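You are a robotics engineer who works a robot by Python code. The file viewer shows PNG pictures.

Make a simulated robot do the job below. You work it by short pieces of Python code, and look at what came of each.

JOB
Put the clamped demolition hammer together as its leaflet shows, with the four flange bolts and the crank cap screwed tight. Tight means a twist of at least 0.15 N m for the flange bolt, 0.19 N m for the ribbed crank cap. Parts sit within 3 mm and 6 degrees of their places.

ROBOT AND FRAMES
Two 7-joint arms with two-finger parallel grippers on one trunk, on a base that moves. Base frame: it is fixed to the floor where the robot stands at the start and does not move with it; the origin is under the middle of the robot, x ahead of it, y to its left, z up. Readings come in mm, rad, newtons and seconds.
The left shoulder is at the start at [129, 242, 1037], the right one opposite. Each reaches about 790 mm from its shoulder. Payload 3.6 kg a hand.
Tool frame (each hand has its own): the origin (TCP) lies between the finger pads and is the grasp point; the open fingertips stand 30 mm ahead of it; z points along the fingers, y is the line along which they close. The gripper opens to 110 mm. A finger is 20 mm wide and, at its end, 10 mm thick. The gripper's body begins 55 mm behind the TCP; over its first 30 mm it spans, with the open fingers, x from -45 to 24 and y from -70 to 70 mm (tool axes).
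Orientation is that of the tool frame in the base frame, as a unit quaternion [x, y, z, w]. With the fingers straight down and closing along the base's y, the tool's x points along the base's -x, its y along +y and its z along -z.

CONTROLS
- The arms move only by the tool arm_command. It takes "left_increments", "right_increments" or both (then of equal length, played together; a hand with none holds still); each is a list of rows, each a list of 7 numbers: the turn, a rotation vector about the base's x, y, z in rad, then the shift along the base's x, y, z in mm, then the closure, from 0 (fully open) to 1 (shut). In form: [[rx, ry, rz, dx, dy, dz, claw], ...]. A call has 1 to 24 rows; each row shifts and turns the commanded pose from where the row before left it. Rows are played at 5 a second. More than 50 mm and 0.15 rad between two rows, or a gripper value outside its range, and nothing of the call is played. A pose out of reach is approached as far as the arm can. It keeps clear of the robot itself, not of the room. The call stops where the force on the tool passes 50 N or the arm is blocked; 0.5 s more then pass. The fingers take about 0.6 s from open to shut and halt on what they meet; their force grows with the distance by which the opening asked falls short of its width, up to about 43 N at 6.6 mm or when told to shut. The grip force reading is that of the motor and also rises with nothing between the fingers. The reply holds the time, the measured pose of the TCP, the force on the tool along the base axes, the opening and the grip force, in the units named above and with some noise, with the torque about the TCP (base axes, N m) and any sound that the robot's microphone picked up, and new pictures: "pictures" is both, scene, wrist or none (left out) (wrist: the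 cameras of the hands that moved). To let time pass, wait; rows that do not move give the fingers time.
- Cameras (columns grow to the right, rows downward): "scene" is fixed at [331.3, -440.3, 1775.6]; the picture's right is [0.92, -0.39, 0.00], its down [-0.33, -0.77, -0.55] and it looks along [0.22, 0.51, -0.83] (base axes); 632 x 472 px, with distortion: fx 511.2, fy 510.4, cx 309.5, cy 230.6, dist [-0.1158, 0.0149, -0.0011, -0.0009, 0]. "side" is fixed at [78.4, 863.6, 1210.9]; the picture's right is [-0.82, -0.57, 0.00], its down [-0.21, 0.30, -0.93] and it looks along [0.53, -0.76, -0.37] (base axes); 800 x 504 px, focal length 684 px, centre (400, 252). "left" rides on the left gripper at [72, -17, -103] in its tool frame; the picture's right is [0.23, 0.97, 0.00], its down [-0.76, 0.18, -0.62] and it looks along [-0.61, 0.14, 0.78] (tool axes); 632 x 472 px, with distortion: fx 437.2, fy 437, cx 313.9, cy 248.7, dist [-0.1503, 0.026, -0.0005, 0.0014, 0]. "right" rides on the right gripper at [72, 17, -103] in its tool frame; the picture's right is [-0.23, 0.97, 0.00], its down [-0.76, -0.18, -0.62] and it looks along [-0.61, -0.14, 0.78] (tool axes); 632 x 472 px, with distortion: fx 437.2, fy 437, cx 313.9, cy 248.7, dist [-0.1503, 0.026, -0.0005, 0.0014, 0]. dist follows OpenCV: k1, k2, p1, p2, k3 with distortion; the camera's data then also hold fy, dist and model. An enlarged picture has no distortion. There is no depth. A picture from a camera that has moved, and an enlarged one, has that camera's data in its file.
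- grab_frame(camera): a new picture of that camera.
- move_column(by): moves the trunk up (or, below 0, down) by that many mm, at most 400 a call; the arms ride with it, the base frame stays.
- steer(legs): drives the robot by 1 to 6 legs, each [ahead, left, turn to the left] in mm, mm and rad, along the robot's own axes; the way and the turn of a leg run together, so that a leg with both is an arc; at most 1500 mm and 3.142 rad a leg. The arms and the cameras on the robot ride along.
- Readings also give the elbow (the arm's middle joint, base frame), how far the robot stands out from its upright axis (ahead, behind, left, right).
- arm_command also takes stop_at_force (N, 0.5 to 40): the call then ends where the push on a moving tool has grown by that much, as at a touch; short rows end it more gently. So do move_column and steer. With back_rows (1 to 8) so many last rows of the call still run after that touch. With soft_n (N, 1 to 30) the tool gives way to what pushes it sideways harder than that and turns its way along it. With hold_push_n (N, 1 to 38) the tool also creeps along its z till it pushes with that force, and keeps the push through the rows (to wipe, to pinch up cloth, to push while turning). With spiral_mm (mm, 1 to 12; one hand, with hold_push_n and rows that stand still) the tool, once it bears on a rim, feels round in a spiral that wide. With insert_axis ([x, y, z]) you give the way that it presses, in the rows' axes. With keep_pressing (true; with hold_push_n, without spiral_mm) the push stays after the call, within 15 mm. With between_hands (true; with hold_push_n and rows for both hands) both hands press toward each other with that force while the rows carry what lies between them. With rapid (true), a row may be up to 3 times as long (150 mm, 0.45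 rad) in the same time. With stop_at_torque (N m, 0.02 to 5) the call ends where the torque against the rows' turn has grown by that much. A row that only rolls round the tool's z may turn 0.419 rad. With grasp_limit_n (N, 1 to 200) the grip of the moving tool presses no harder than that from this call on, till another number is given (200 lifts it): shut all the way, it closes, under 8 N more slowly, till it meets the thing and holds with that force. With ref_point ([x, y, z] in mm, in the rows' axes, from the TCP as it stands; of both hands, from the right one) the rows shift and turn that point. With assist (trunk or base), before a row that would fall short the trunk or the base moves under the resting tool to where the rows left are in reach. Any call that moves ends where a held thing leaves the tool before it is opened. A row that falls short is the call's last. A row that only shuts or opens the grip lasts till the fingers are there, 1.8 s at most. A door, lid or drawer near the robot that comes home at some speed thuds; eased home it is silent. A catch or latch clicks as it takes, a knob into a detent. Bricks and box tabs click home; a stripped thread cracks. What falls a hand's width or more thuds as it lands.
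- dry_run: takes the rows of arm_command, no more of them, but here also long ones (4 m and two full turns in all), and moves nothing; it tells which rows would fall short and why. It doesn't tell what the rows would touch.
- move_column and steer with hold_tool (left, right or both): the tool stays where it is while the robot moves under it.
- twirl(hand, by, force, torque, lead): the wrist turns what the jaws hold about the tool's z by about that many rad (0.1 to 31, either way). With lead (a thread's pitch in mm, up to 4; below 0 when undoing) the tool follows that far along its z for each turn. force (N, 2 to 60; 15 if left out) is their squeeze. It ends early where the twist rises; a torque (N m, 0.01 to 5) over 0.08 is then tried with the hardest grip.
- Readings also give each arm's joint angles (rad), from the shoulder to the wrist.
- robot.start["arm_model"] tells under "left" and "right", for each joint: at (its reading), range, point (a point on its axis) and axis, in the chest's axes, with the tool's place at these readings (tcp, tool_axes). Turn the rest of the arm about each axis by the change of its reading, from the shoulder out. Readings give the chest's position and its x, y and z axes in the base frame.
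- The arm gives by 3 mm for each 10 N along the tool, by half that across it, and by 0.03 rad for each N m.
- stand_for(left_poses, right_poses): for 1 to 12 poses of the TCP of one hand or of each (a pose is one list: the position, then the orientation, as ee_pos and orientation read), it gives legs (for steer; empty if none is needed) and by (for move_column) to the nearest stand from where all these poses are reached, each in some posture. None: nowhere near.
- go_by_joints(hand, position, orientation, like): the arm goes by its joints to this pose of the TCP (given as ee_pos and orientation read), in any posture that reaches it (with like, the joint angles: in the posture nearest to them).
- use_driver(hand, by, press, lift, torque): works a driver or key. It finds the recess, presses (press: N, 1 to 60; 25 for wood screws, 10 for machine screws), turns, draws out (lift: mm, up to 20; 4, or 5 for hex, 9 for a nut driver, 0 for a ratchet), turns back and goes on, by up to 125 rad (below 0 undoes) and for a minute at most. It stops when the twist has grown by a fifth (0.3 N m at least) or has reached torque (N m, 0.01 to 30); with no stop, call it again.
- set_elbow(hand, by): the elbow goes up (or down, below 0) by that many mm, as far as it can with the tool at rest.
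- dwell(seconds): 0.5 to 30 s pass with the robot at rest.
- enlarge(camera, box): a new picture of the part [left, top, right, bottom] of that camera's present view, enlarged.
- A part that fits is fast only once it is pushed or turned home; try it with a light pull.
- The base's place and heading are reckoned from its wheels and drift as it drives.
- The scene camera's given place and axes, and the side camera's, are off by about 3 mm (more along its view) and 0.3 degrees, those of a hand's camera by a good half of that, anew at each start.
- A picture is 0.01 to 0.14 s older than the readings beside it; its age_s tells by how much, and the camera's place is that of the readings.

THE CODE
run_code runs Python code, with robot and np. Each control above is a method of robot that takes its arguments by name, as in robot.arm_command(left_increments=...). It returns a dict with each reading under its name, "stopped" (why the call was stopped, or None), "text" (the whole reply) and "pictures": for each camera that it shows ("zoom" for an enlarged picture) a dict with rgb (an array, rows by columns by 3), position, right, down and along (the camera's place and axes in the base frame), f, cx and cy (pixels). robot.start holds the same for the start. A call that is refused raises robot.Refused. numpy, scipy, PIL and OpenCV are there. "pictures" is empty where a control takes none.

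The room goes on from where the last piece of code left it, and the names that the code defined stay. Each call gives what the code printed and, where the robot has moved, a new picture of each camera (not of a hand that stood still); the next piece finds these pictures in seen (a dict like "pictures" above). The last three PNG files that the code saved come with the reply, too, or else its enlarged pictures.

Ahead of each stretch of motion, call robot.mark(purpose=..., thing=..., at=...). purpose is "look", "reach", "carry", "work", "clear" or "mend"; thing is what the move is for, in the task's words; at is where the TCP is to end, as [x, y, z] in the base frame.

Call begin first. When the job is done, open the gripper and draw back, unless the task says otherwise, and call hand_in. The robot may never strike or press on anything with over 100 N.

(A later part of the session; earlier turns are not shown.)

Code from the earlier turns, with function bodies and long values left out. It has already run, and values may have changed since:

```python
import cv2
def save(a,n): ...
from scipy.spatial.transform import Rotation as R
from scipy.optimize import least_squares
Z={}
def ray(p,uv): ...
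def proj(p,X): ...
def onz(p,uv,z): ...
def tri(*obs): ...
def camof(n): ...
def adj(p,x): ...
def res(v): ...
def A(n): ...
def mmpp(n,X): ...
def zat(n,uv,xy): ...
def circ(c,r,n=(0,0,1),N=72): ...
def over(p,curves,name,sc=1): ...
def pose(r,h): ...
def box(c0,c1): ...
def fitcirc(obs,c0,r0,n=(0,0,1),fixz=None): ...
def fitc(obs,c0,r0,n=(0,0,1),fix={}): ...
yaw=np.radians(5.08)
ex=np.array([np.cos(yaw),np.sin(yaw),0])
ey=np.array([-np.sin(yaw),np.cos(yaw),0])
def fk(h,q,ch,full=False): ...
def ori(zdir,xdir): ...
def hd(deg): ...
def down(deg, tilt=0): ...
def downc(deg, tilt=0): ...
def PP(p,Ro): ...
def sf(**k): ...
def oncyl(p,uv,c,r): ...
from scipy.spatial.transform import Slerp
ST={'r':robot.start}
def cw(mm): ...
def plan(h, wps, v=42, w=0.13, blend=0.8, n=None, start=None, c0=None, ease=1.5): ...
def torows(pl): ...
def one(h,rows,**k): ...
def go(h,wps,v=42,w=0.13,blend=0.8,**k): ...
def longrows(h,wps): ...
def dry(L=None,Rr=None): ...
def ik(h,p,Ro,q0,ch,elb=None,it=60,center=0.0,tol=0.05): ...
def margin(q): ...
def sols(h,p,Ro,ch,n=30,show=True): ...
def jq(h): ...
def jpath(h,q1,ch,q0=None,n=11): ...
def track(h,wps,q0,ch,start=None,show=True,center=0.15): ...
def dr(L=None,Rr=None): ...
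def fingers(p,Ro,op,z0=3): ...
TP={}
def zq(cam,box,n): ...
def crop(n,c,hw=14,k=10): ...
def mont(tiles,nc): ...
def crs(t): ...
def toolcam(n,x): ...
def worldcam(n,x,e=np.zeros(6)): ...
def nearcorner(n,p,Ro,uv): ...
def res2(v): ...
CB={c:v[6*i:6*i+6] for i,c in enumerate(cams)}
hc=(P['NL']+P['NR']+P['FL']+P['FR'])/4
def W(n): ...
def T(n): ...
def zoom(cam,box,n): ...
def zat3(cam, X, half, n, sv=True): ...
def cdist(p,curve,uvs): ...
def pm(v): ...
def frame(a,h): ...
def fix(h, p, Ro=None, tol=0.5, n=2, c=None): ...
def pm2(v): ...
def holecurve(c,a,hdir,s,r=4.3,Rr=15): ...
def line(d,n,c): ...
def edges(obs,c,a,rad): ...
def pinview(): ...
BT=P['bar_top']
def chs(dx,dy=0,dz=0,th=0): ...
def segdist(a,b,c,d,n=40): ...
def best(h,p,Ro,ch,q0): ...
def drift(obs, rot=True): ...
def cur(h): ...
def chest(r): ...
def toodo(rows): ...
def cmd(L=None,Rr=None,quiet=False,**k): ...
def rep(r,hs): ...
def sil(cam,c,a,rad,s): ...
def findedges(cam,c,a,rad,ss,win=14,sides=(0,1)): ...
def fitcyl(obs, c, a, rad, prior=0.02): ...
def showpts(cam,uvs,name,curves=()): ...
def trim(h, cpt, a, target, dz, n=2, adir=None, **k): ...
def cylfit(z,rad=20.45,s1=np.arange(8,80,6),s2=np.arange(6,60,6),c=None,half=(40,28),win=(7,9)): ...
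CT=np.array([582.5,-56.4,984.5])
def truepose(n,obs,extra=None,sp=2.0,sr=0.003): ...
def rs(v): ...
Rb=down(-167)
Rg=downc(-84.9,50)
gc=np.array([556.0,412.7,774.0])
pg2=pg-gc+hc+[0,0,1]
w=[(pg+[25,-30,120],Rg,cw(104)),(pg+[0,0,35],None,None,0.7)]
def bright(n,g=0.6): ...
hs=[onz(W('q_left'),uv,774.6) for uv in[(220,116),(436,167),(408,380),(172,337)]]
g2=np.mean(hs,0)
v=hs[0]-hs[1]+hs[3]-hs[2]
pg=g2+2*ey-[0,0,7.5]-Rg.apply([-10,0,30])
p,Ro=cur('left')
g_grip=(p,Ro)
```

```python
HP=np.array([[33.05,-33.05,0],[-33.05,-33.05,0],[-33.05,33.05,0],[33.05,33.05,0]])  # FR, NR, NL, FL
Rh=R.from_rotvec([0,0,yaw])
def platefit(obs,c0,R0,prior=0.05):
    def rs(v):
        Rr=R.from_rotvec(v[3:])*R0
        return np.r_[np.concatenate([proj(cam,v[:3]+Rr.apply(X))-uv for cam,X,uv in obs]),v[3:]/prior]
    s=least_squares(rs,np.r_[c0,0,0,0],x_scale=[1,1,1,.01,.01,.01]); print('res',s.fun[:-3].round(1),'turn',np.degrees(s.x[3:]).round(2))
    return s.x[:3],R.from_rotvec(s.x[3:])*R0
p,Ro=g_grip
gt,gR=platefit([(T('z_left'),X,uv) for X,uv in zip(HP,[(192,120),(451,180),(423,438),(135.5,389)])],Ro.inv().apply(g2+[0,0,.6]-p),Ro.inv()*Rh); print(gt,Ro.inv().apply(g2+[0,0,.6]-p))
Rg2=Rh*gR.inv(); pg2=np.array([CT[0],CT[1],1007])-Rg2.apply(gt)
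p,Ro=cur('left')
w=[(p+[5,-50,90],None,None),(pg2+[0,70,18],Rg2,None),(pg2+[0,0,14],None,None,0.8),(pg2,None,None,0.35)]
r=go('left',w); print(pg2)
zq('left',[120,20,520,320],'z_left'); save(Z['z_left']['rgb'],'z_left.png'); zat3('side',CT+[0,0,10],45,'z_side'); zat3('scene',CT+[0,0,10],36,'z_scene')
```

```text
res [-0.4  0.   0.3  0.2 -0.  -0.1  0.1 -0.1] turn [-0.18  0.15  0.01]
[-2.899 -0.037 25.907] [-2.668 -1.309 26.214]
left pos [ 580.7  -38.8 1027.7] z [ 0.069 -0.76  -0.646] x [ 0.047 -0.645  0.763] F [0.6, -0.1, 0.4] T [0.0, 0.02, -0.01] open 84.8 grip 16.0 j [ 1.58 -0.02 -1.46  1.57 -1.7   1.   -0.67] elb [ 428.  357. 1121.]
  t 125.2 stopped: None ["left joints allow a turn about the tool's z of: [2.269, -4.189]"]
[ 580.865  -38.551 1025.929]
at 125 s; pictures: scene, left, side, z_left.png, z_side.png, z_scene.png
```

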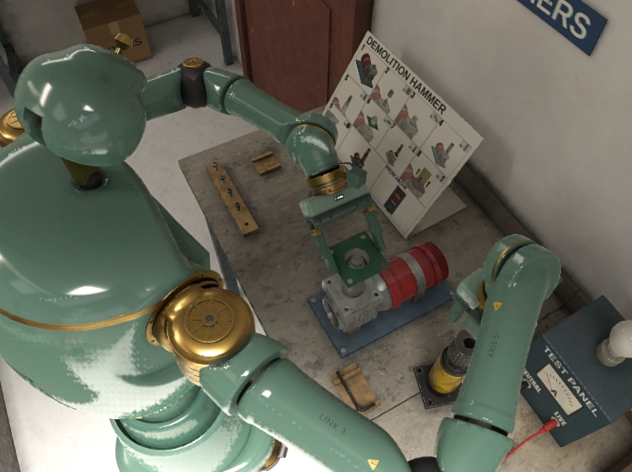

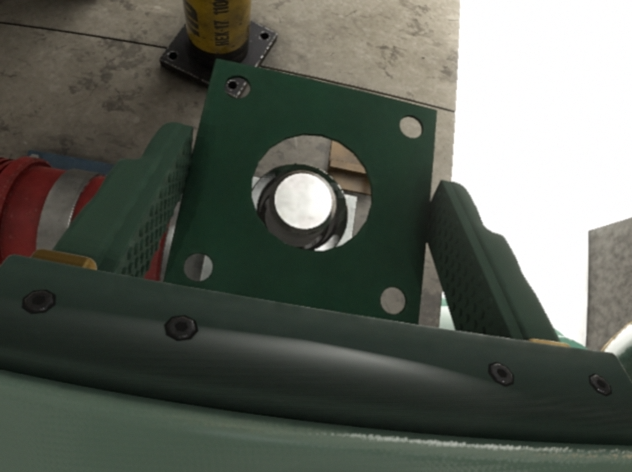

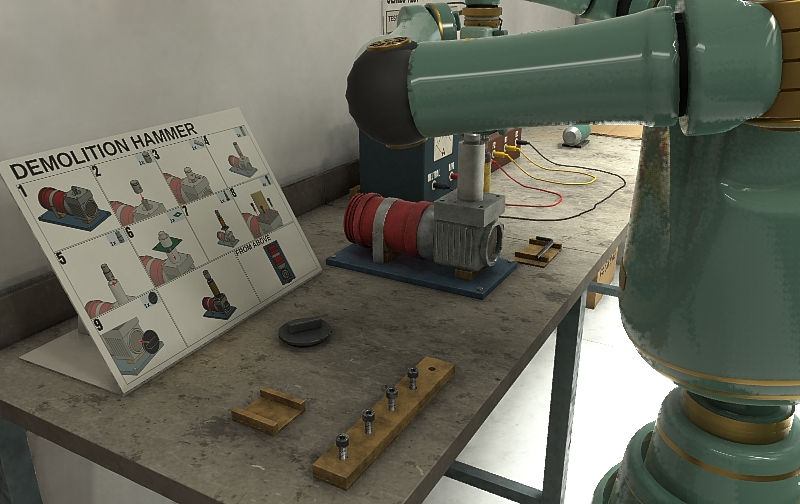

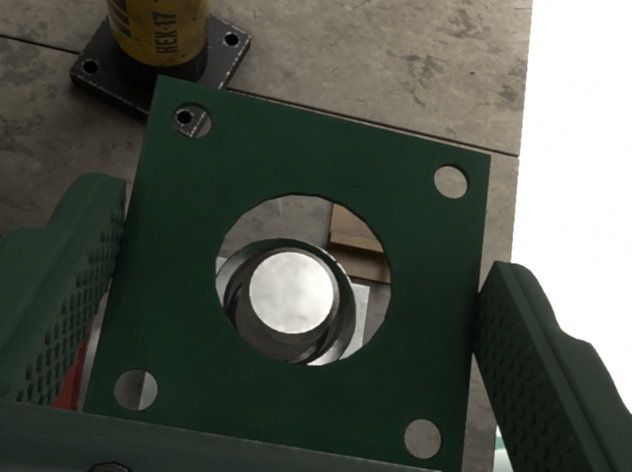

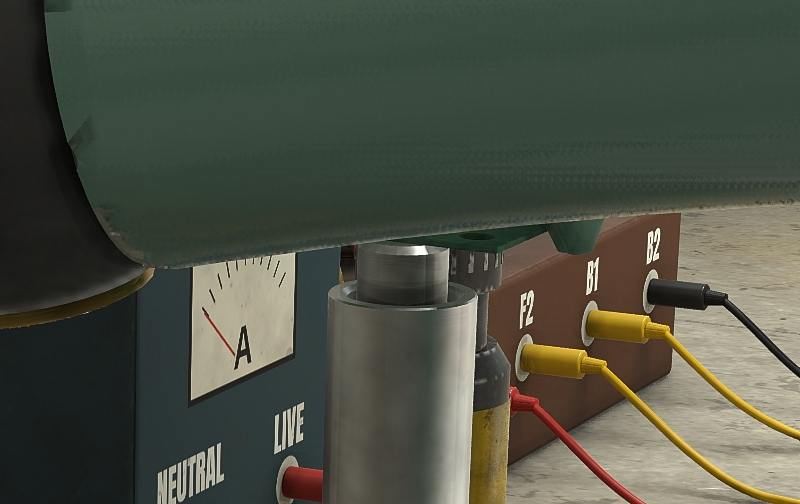

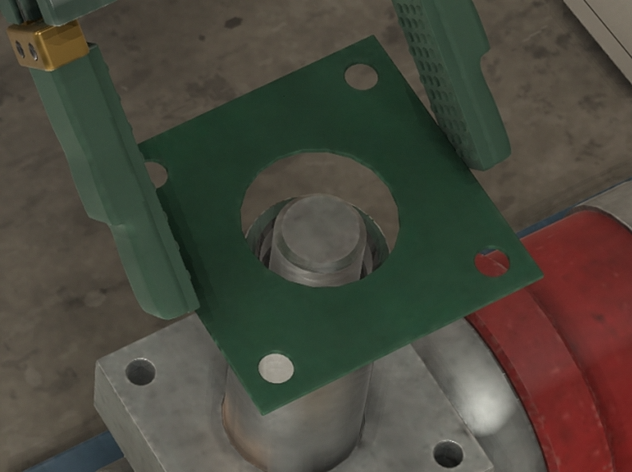

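```python
zq('left',[240,140,370,260],'z2_left'); bright('z2_left')
ST_TOP=np.array([582.6,-56.3,998.5])
def extra(pt,Rt,cam):
    return np.concatenate([(proj(W('z_scene'),pt+Rt.apply(gt+gR.apply(X)))-uv) for X,uv in[(HP[0],(492,262)),(HP[1],(276,368)),(HP[3],(361,77))]])
pt,Rt,cam=truepose('z_left',[((292,292),ST_TOP)],extra)
gcw=pt+Rt.apply(gt); print(gcw-CT,np.degrees((Rt*gR*Rh.inv()).as_rotvec()))
over(worldcam('z2_left',CB['left'],np.r_[pt-TP['z2_left'][1],(Rt*TP['z2_left'][2].inv()).as_rotvec()]),[circ(CT,20.1),circ(ST_TOP,10.6),circ(gcw,21.3)],'o1')
```

```text
pose error [-1.408 -0.795 -0.158] [-0.001 -0.     0.001] res [-0.2 -0.3  0.2  0.4 -0.2 -0.1  0.3 -0.4]
[-1.473 -1.061 24.099] [ 0.081 -0.369 -0.135]
at 125 s; pictures: z2_left.png, o1.png
```

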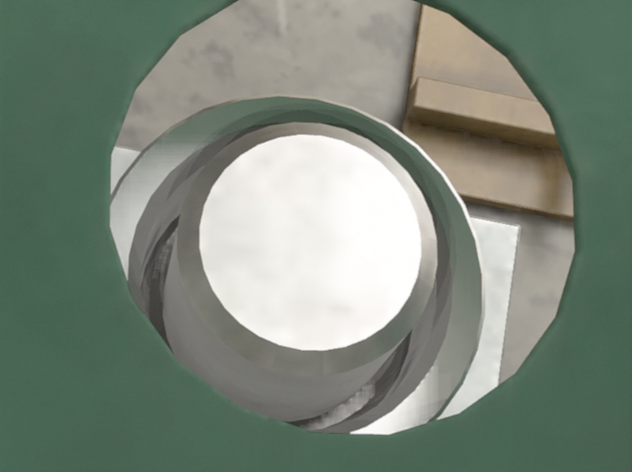

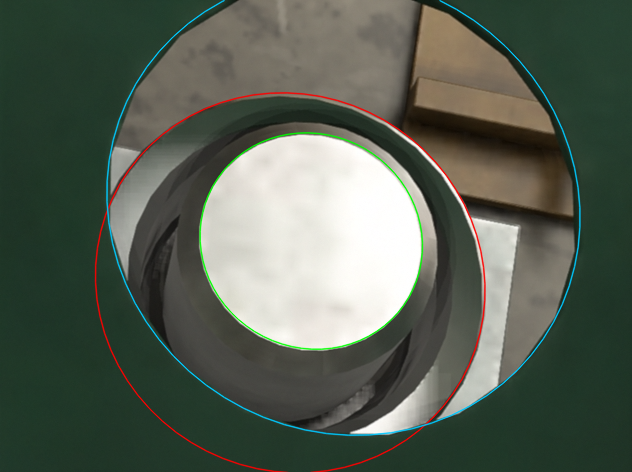

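```python
r=cmd(L=line([1.4,1.2,-20.5],4,1.0))
zq('left',[240,125,385,260],'z2_left'); bright('z2_left'); zat3('scene',CT,22,'z_scene')
```

```text
left pos [ 581.5  -38.2 1007.3] z [ 0.071 -0.761 -0.645] x [ 0.048 -0.643  0.764] F [0.2, 0.2, 0.5] T [0.01, 0.0, 0.01] open 84.8 grip 16.3 j [ 1.54 -0.01 -1.48  1.56 -1.71  0.98 -0.69] elb [ 423.  360. 1110.]
  t 126.5 stopped: None ["left joints allow a turn about the tool's z of: [2.269, -4.189]"]
at 126 s; pictures: scene, left, side, z2_left.png, z_scene.png
```

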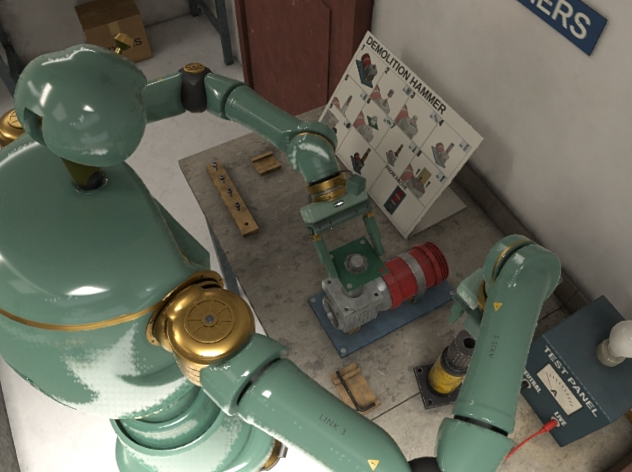

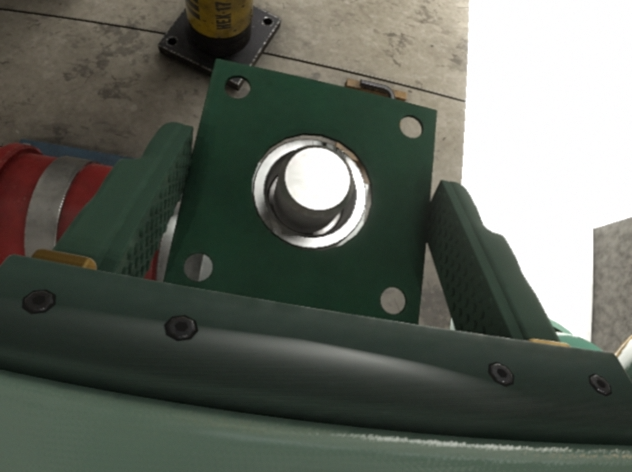

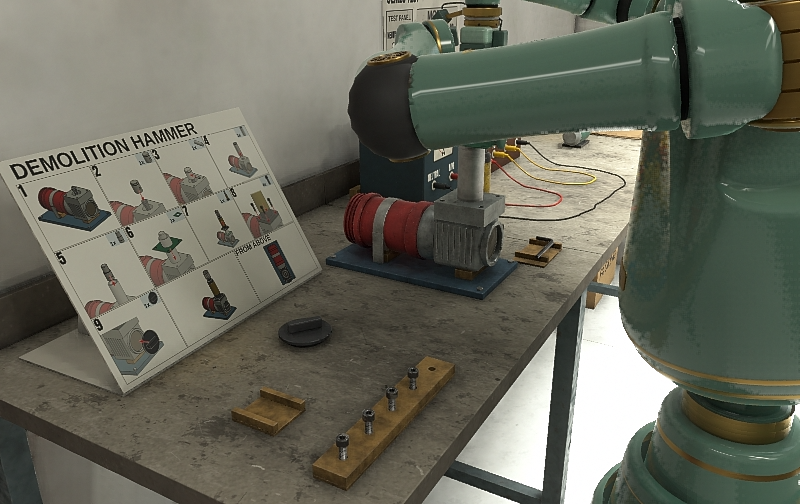

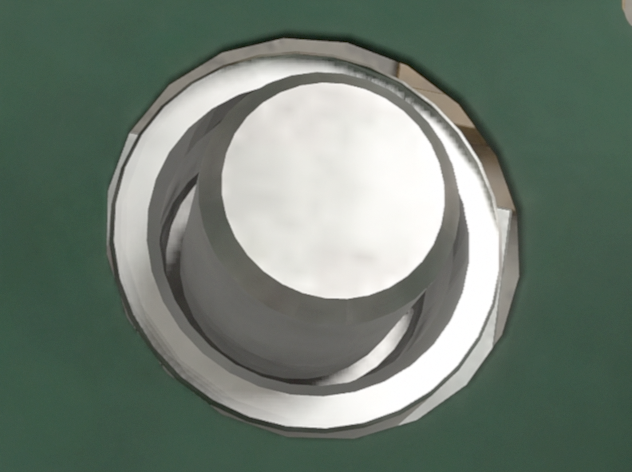

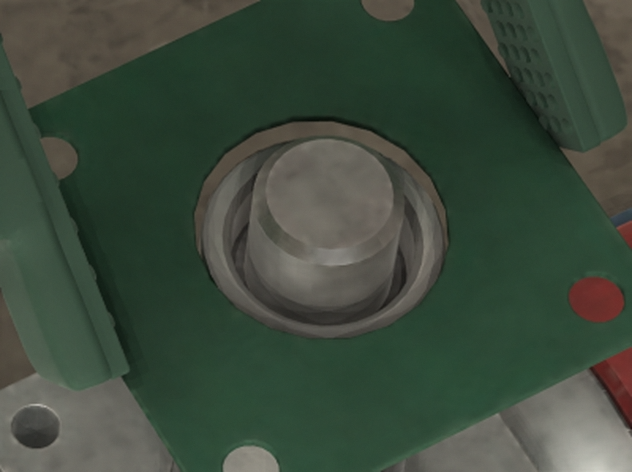

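```python
r=cmd(L=line([0.15,-0.2,-3],1,1.0)+line([0,0,-4],2,1.0)+line([-0.2,-0.1,-76],16,1.0),stop_at_force=4)
zq('left',[120,20,520,320],'z_left'); bright('z_left',0.7); zat3('scene',hc,30,'z_scene'); zat3('side',hc,35,'z_side')
```

```text
left pos [580.8 -37.9 924.5] z [ 0.071 -0.761 -0.645] x [ 0.048 -0.643  0.764] F [0.7, -0.4, 0.2] T [-0.02, -0.01, 0.01] open 84.8 grip 15.9 j [ 1.39 -0.02 -1.57  1.48 -1.74  0.88 -0.78] elb [ 410.  354. 1061.]
  t 130.6 stopped: None ["left joints allow a turn about the tool's z of: [2.094, -4.189]"]
at 131 s; pictures: scene, left, side, z_left.png, z_scene.png, z_side.png
```

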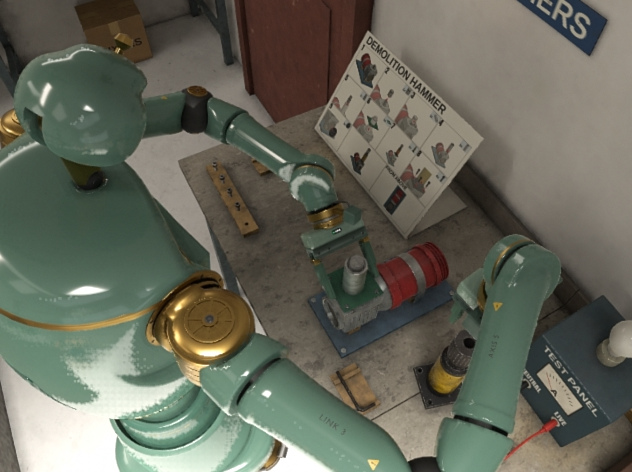

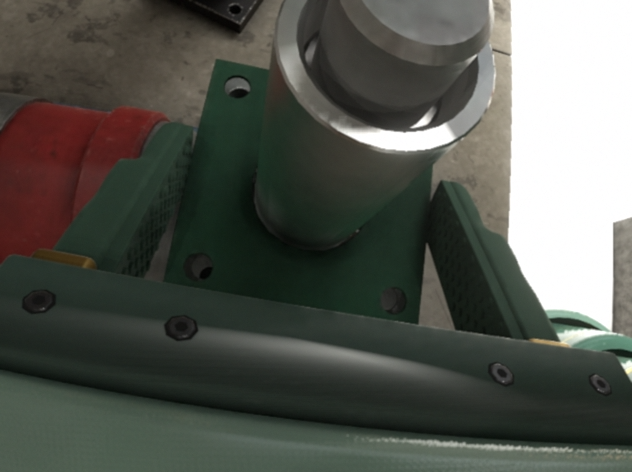

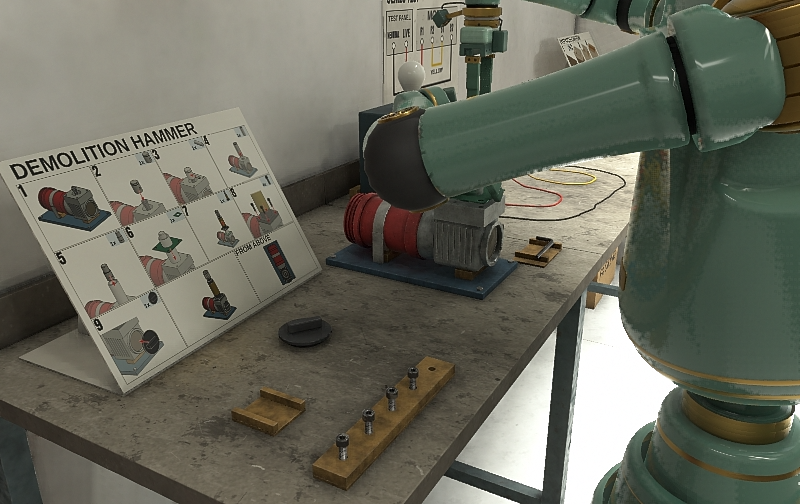

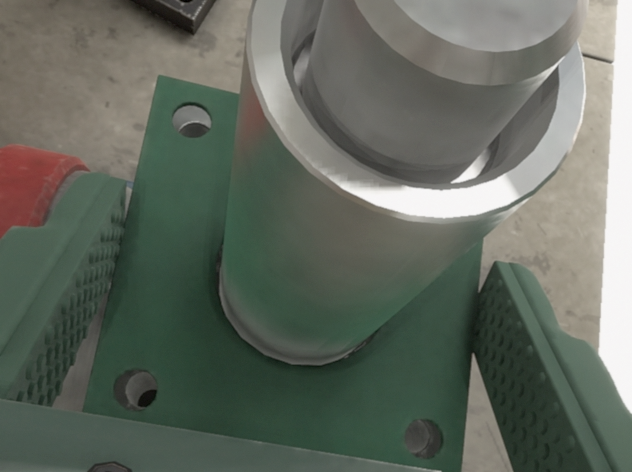

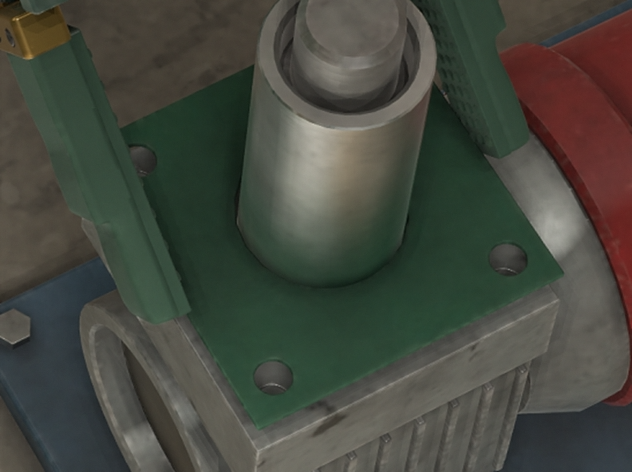

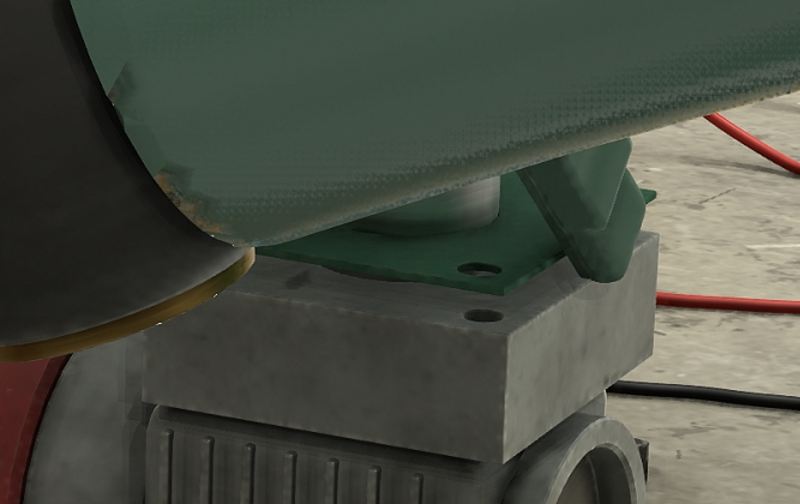

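```python
r=cmd(L=line([0,0,-11],6,1.0),stop_at_force=4)
zat3('side',hc,35,'z_side')
```

```text
left pos [582.6 -36.5 922.4] z [ 0.065 -0.762 -0.644] x [ 0.051 -0.642  0.765] F [-0.5, 0.3, 0.4] T [-0.01, 0.07, -0.04] open 84.8 grip 16.5 j [ 1.38 -0.02 -1.57  1.47 -1.74  0.88 -0.79] elb [ 410.  351. 1061.]
  t 131.8 stopped: stopped in row 3 (left hand): the force on the tool changed by as much as was asked; the commanded pose now lies on the row's line, as far along as the tool got ["left joints allow a turn about the tool's z of: [2.094, -4.189]"]
at 132 s; pictures: scene, side, z_side.png
```

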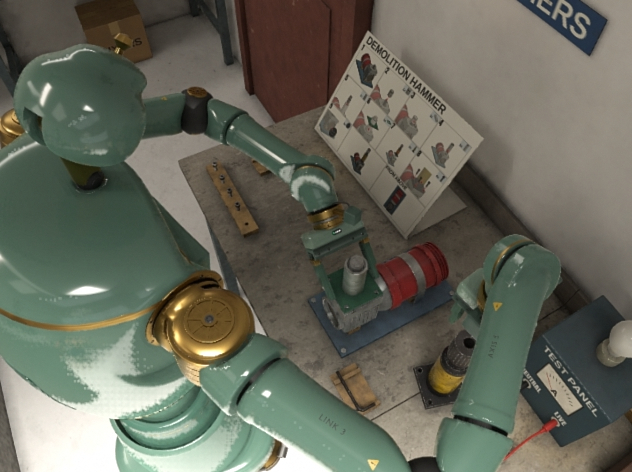

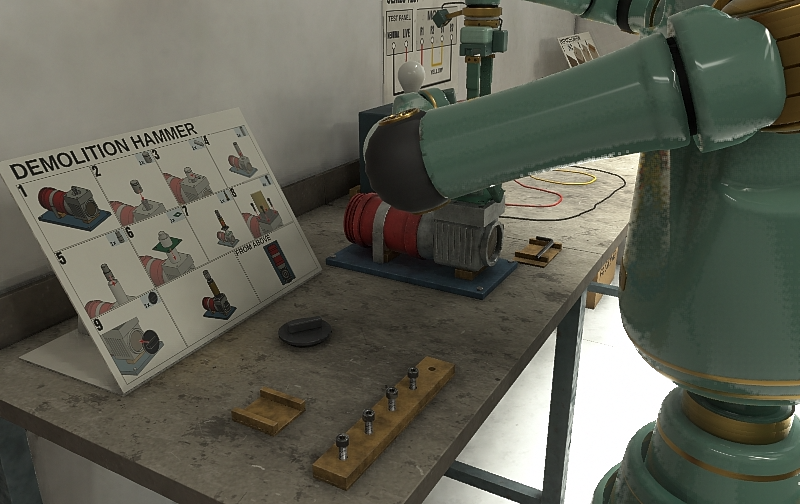

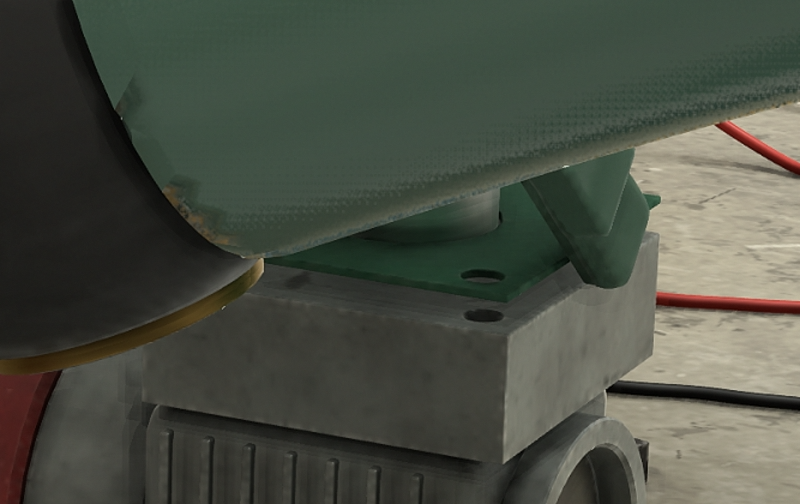

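```python
r=cmd(L=[[0]*6+[cw(94)],[0]*6+[cw(94)]],grasp_limit_n=200)
zq('left',[120,20,520,320],'z_left'); bright('z_left',0.7); zat3('scene',hc,26,'z_scene'); bright('z_scene',0.7); zat3('side',hc,30,'z_side')
```

```text
left pos [582.3 -38.4 922.3] z [ 0.066 -0.758 -0.649] x [ 0.047 -0.647  0.761] F [0.2, -0.7, 0.2] T [0.03, -0.02, 0.04] open 94.1 grip 0.1 j [ 1.39 -0.02 -1.57  1.47 -1.74  0.88 -0.79] elb [ 415.  350. 1063.]
  t 132.5 stopped: None ["left joints allow a turn about the tool's z of: [2.094, -4.189]"]
at 133 s; pictures: scene, left, side, z_left.png, z_scene.png, z_side.png
```

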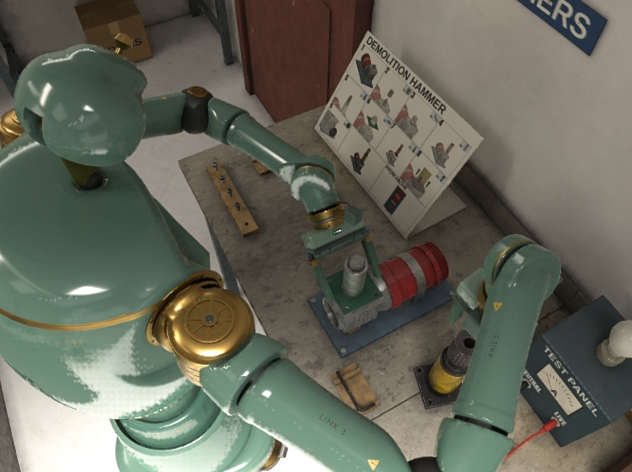

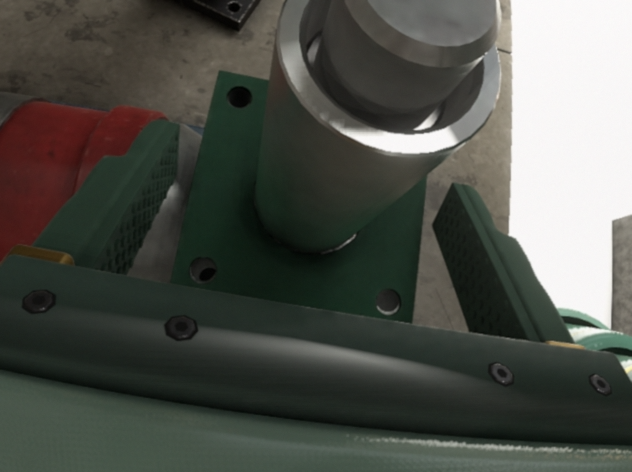

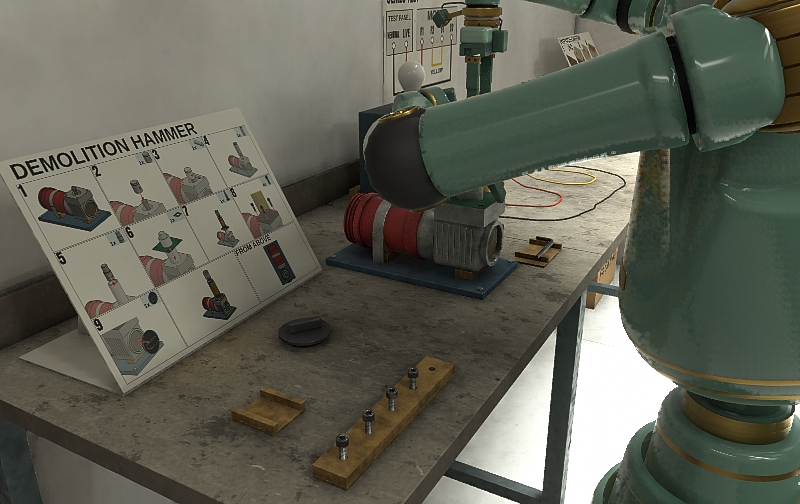

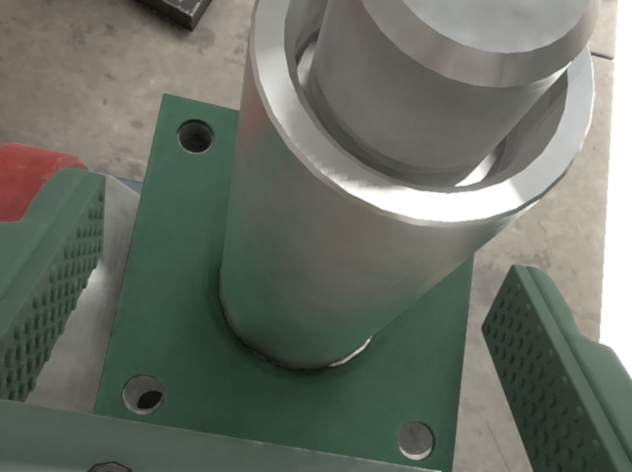

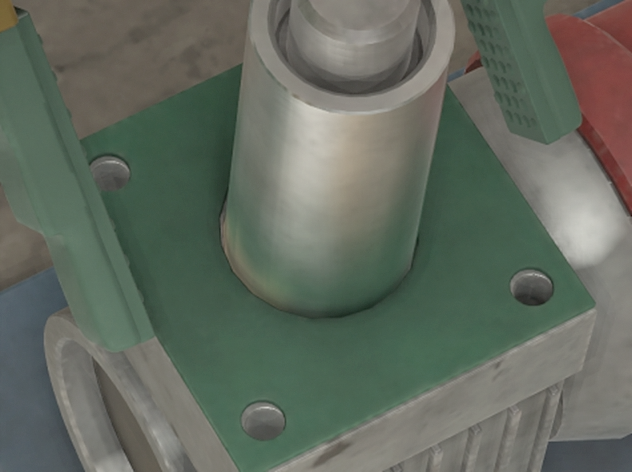

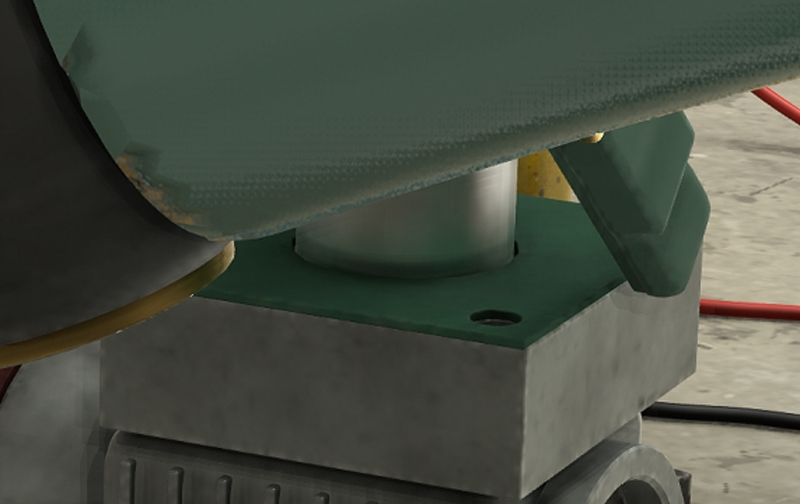

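```python
p,Ro=cur('left'); zt=Ro.apply([0,0,1])
wl=[(p+40*ey+[0,0,35],None,None),(p+110*ey+[0,0,90],None,cw(60)),([600,320,1095],downc(-70,40),cw(30))]
o=track('left',wl,jq('left'),chest(ST['r'])); print(dr(L=wl))
robot.mark(purpose='clear',thing='gasket',at=[600,320,1095])
r=go('left',wl)
bt_=onz(W('q_right'),(316.5,277),988); print(bt_,BT, fitc([(W('q_right'),[(211,268),(422,268),(316,367),(240,335),(392,337)])],BT,25,fix={2:987}))
zq('right',[200,0,420,165],'z_right'); bright('z_right'); zat3('side',BT+[0,0,10],35,'z_side'); p,Ro=cur('right'); over(W('z_side'),fingers(p,Ro,74),'z_side')
```

```text
n 13 err 0.0 margin 0.37 maxstep 0.09 end [ 1.764  0.725 -1.384  1.599 -1.507  1.484 -1.182] elb [ 297.  544. 1181.]
every row is in reach
left pos [ 598.2  322.9 1096.8] z [ 0.221 -0.607 -0.763] x [ 0.263 -0.717  0.646] F [0.2, 0.3, -0.2] T [0.03, 0.0, 0.0] open 30.7 grip 0.0 j [ 1.78  0.74 -1.4   1.6  -1.49  1.48 -1.19] elb [ 287.  543. 1184.]
  t 135.4 stopped: None ["left joints allow a turn about the tool's z of: [1.745, -4.189]"]
[ 688.453 -264.356  988.   ] [ 687.055 -264.249  987.886] (array([ 687.94 , -264.325,  987.   ,   24.199]), np.float64(0.2777551721517376))
at 135 s; pictures: scene, left, side, z_right.png, z_side.png
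```

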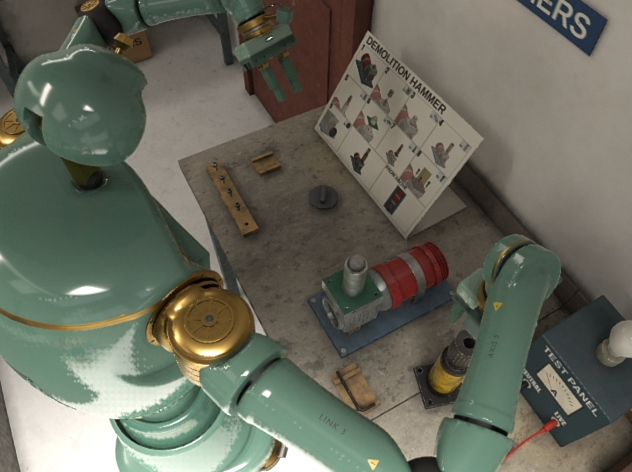

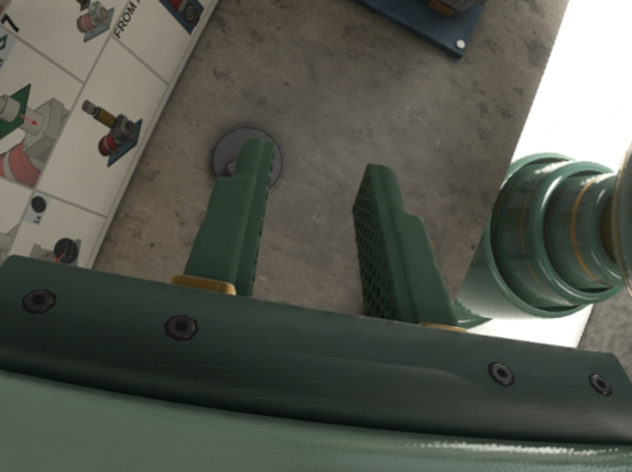

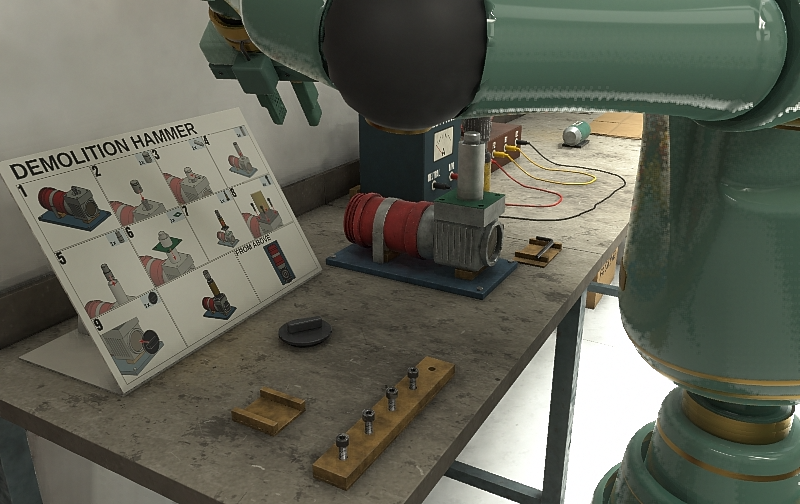

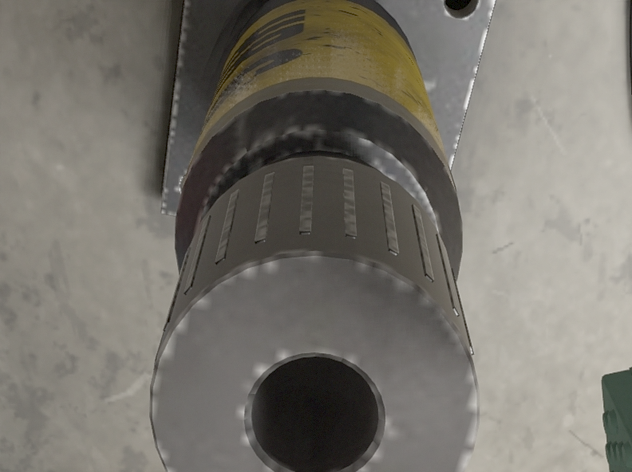

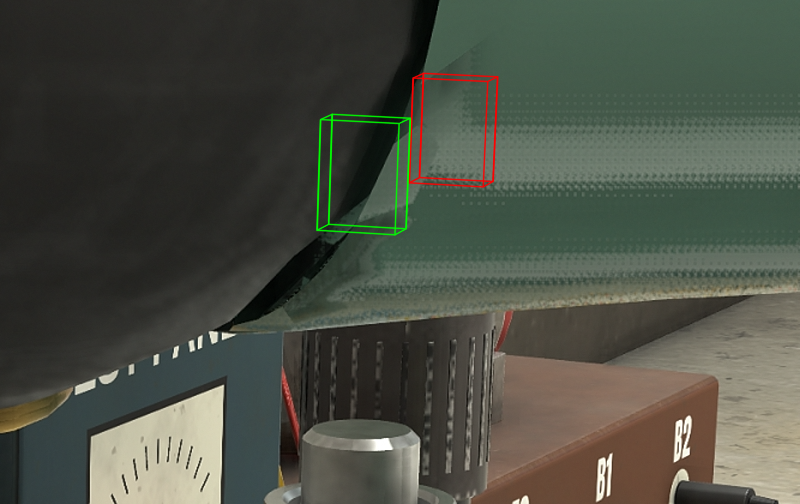

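```python
pb=np.array([688.0,-264.3,973])
robot.mark(purpose='reach',thing='barrel',at=pb.tolist())
r=go('right',[(pb,Rb,cw(64))],v=25,quiet=True)
r=cmd(Rr=[[0]*6+[1.0]])
b_grip=cur('right')
zq('right',[190,0,450,195],'z1_right'); bright('z1_right')
robot.mark(purpose='carry',thing='barrel',at=[float(hc[0]),float(hc[1]),1109])
r=go('right',[(cur('right')[0]+[0,0,32],None,None)],v=14)
zq('right',[190,0,450,195],'z2_right'); bright('z2_right')
zat3('scene',[687,-264,810],32,'z_scene'); bright('z_scene')
```

```text
right pos [ 687.6 -262.7  973.5] z [ 0.002  0.    -1.   ] x [0.975 0.224 0.002] F [0.6, -2.6, -0.1] T [0.24, -0.03, 0.09] open 48.8 grip 43.5 j [ 1.51  1.54 -1.36  1.95 -2.19  1.9  -0.05] elb [ 458. -447. 1165.]
  t 137.7 stopped: None ["right joints allow a turn about the tool's z of: [2.967, -2.967]"]
right pos [ 688.9 -264.2 1004.9] z [-0.     0.004 -1.   ] x [0.975 0.224 0.   ] F [-1.0, 0.2, -20.0] T [0.15, 0.06, -0.01] open 48.8 grip 43.0 j [ 1.56  1.54 -1.3   1.94 -2.22  2.04 -0.13] elb [ 464. -447. 1169.]
  t 139.5 stopped: None ["right joints allow a turn about the tool's z of: [3.142, -2.793]"]
at 140 s; pictures: scene, right, side, z1_right.png, z2_right.png, z_scene.png
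```

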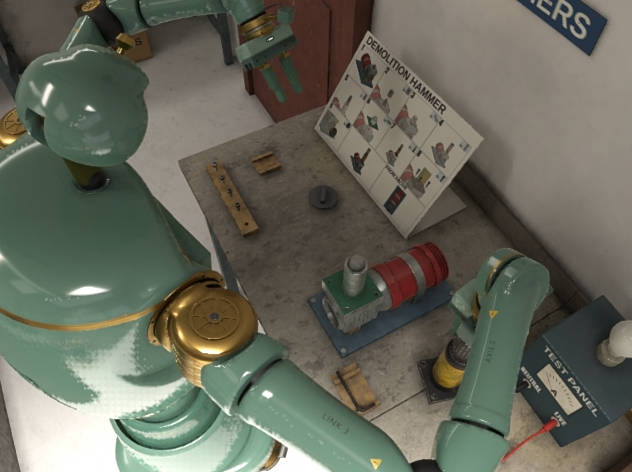

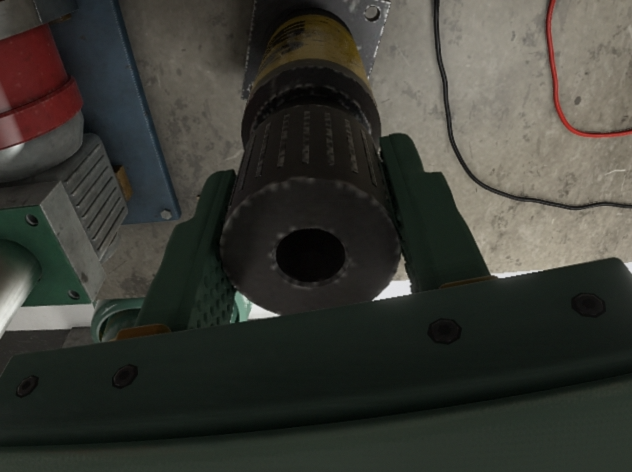

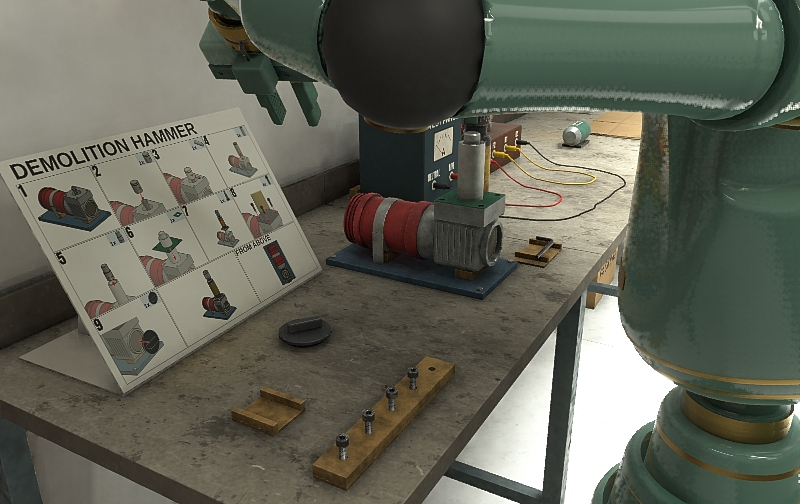

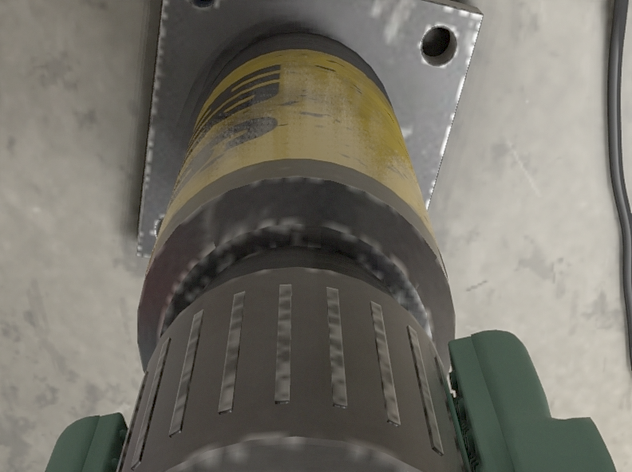

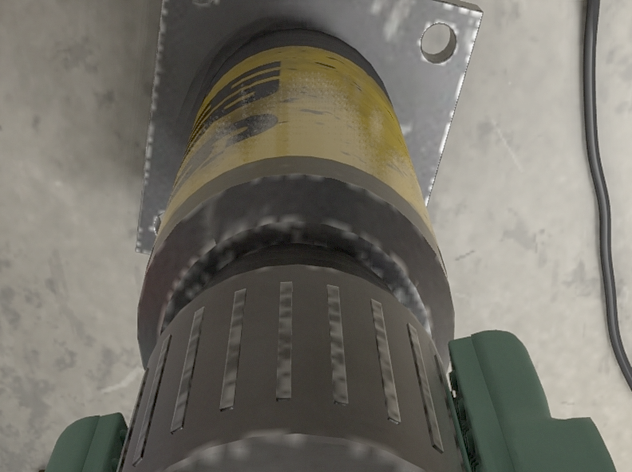

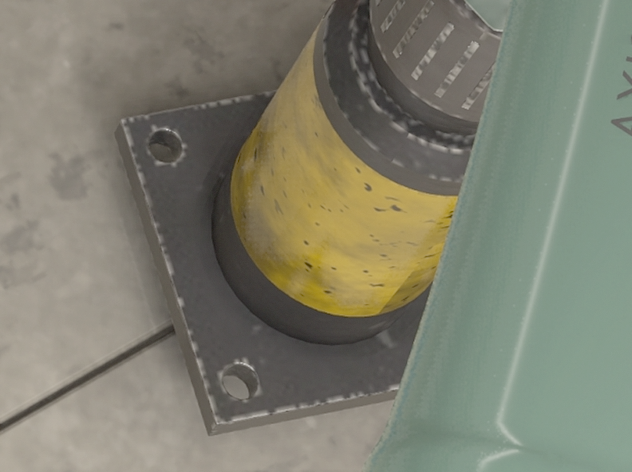

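```python
ST['r']=robot.dwell(seconds=1.5); rep(ST['r'],['right'])
zq('right',[190,0,450,195],'z3_right')
def shift(a,b,box):
    x0,y0,x1,y1=box; A_=cv2.cvtColor(Z[a]['rgb'],cv2.COLOR_RGB2GRAY)[y0:y1,x0:x1].astype(np.float32); B_=cv2.cvtColor(Z[b]['rgb'],cv2.COLOR_RGB2GRAY)[y0:y1,x0:x1].astype(np.float32)
    return cv2.phaseCorrelate(A_,B_,cv2.createHanningWindow(A_.shape[::-1],cv2.CV_32F))
print(shift('z1_right','z2_right',(200,270,440,440)),shift('z2_right','z3_right',(200,270,440,440)),shift('z2_right','z3_right',(390,0,480,100)))
byaw=np.degrees(np.arctan2(*(onz(W('z_scene'),(166,146),804)-onz(W('z_scene'),(239,381),804))[[1,0]]))-90; print('flange yaw',byaw)
Rb2=R.from_rotvec([0,0,np.radians(5.08-byaw)])*down(-167)
tg=np.array([CT[0],CT[1],1006+213.5])
p,Ro=cur('right')
w=[(p+[-10,25,205],None,None),(tg+[0,0,12],Rb2,None),(tg,None,None,0.4)]
print(dr(Rr=w+[(tg-[0,0,112],None)])); o=track('right',w,jq('right'),chest(ST['r']))
```

```text
right pos [ 688.9 -264.7 1004.8] z [-0.004 -0.002 -1.   ] x [ 0.975  0.224 -0.004] F [-1.1, -0.9, -20.0] T [-0.07, 0.0, -0.01] open 48.7 grip 42.8 j [ 1.56  1.54 -1.3   1.94 -2.23  2.05 -0.13] elb [ 464. -447. 1169.]
  t 141.0 stopped: None []
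((0.5881380232055307, -2.3060313434125703), 0.9617364154038606) ((0.7007091710354416, -2.400334148587447), 0.8943245144243593) ((0.017383582623736515, 0.6616214922406485), 0.936822644551595)
flange yaw -12.980503593071859
every row is in reach
n 13 err 0.0 margin 0.08 maxstep 0.42 end [ 2.447  0.914 -1.597  1.974 -1.85   2.399  0.083] elb [ 549. -325. 1306.]
at 141 s; pictures: scene, side, 301_zoom.png
```

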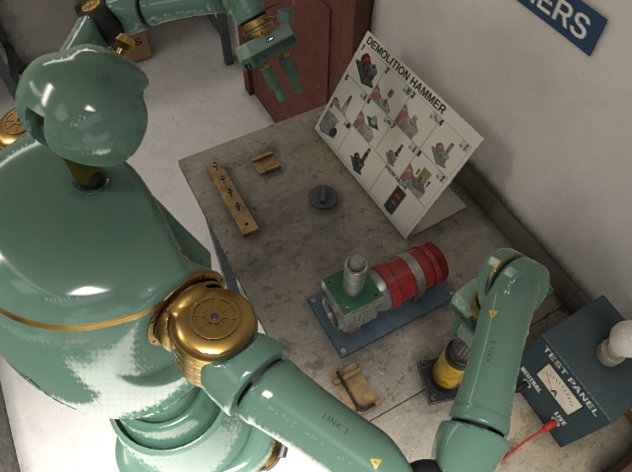

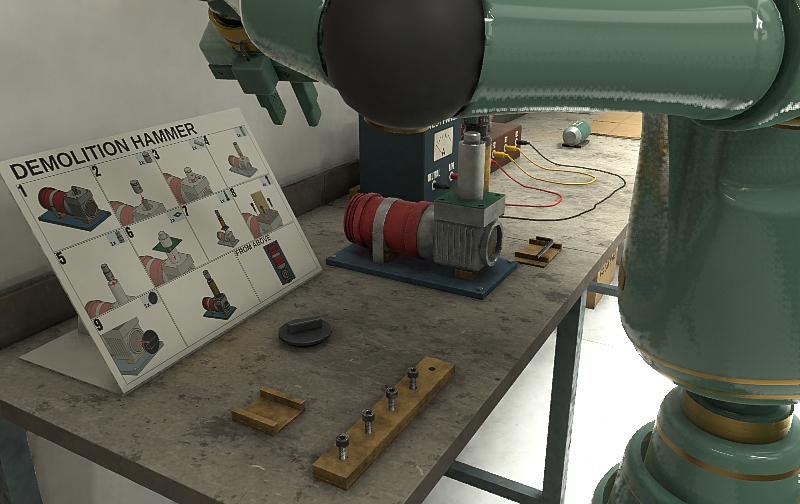

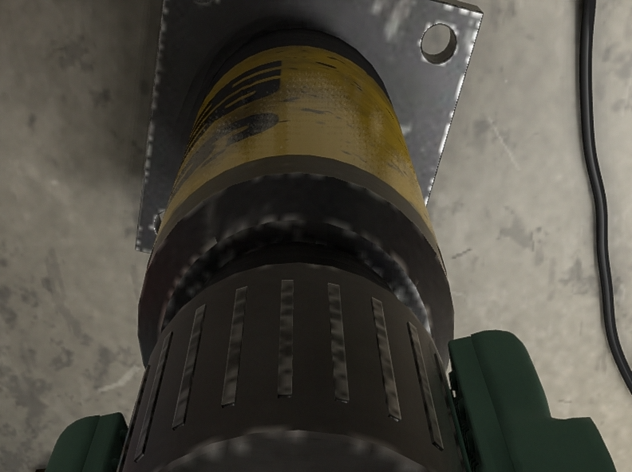

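```python
tg=np.array([CT[0],CT[1],1224.])
w=[(p+[-15,20,125],None,None),([635,-165,1228],Slerp([0,1],R.concatenate([Ro,Rb2]))(0.7),None),(tg+[0,0,6],Rb2,None),(tg,None,None,0.3)]
o=track('right',w,jq('right'),chest(ST['r'])); t_=dr(Rr=w); print(t_)
if t_.startswith('every'):
    r=go('right',w,v=30,blend=1.0); print(tg)
    zq('right',[190,0,450,195],'q_right'); bright('q_right'); zat3('side',CT+[0,0,15],38,'q_side'); zat3('scene',CT+[0,0,10],38,'q_scene'); bright('q_scene',0.7)
```

```text
n 12 err 0.0 margin 0.12 maxstep 0.29 end [ 2.451  0.909 -1.591  1.962 -1.859  2.419  0.068] elb [ 549. -323. 1308.]
every row is in reach
right pos [ 582.9  -56.8 1223.1] z [ 0.001 -0.004 -1.   ] x [ 0.856  0.518 -0.001] F [0.2, -1.1, -19.8] T [-0.31, -0.14, 0.01] open 48.7 grip 42.4 j [ 2.34  0.91 -1.44  1.96 -1.99  2.55  0.02] elb [ 559. -318. 1292.]
  t 144.8 stopped: None ["right joints allow a turn about the tool's z of: [3.142, -2.967]"]
[ 582.5  -56.4 1224. ]
at 145 s; pictures: scene, right, side, q_right.png, q_side.png, q_scene.png
```

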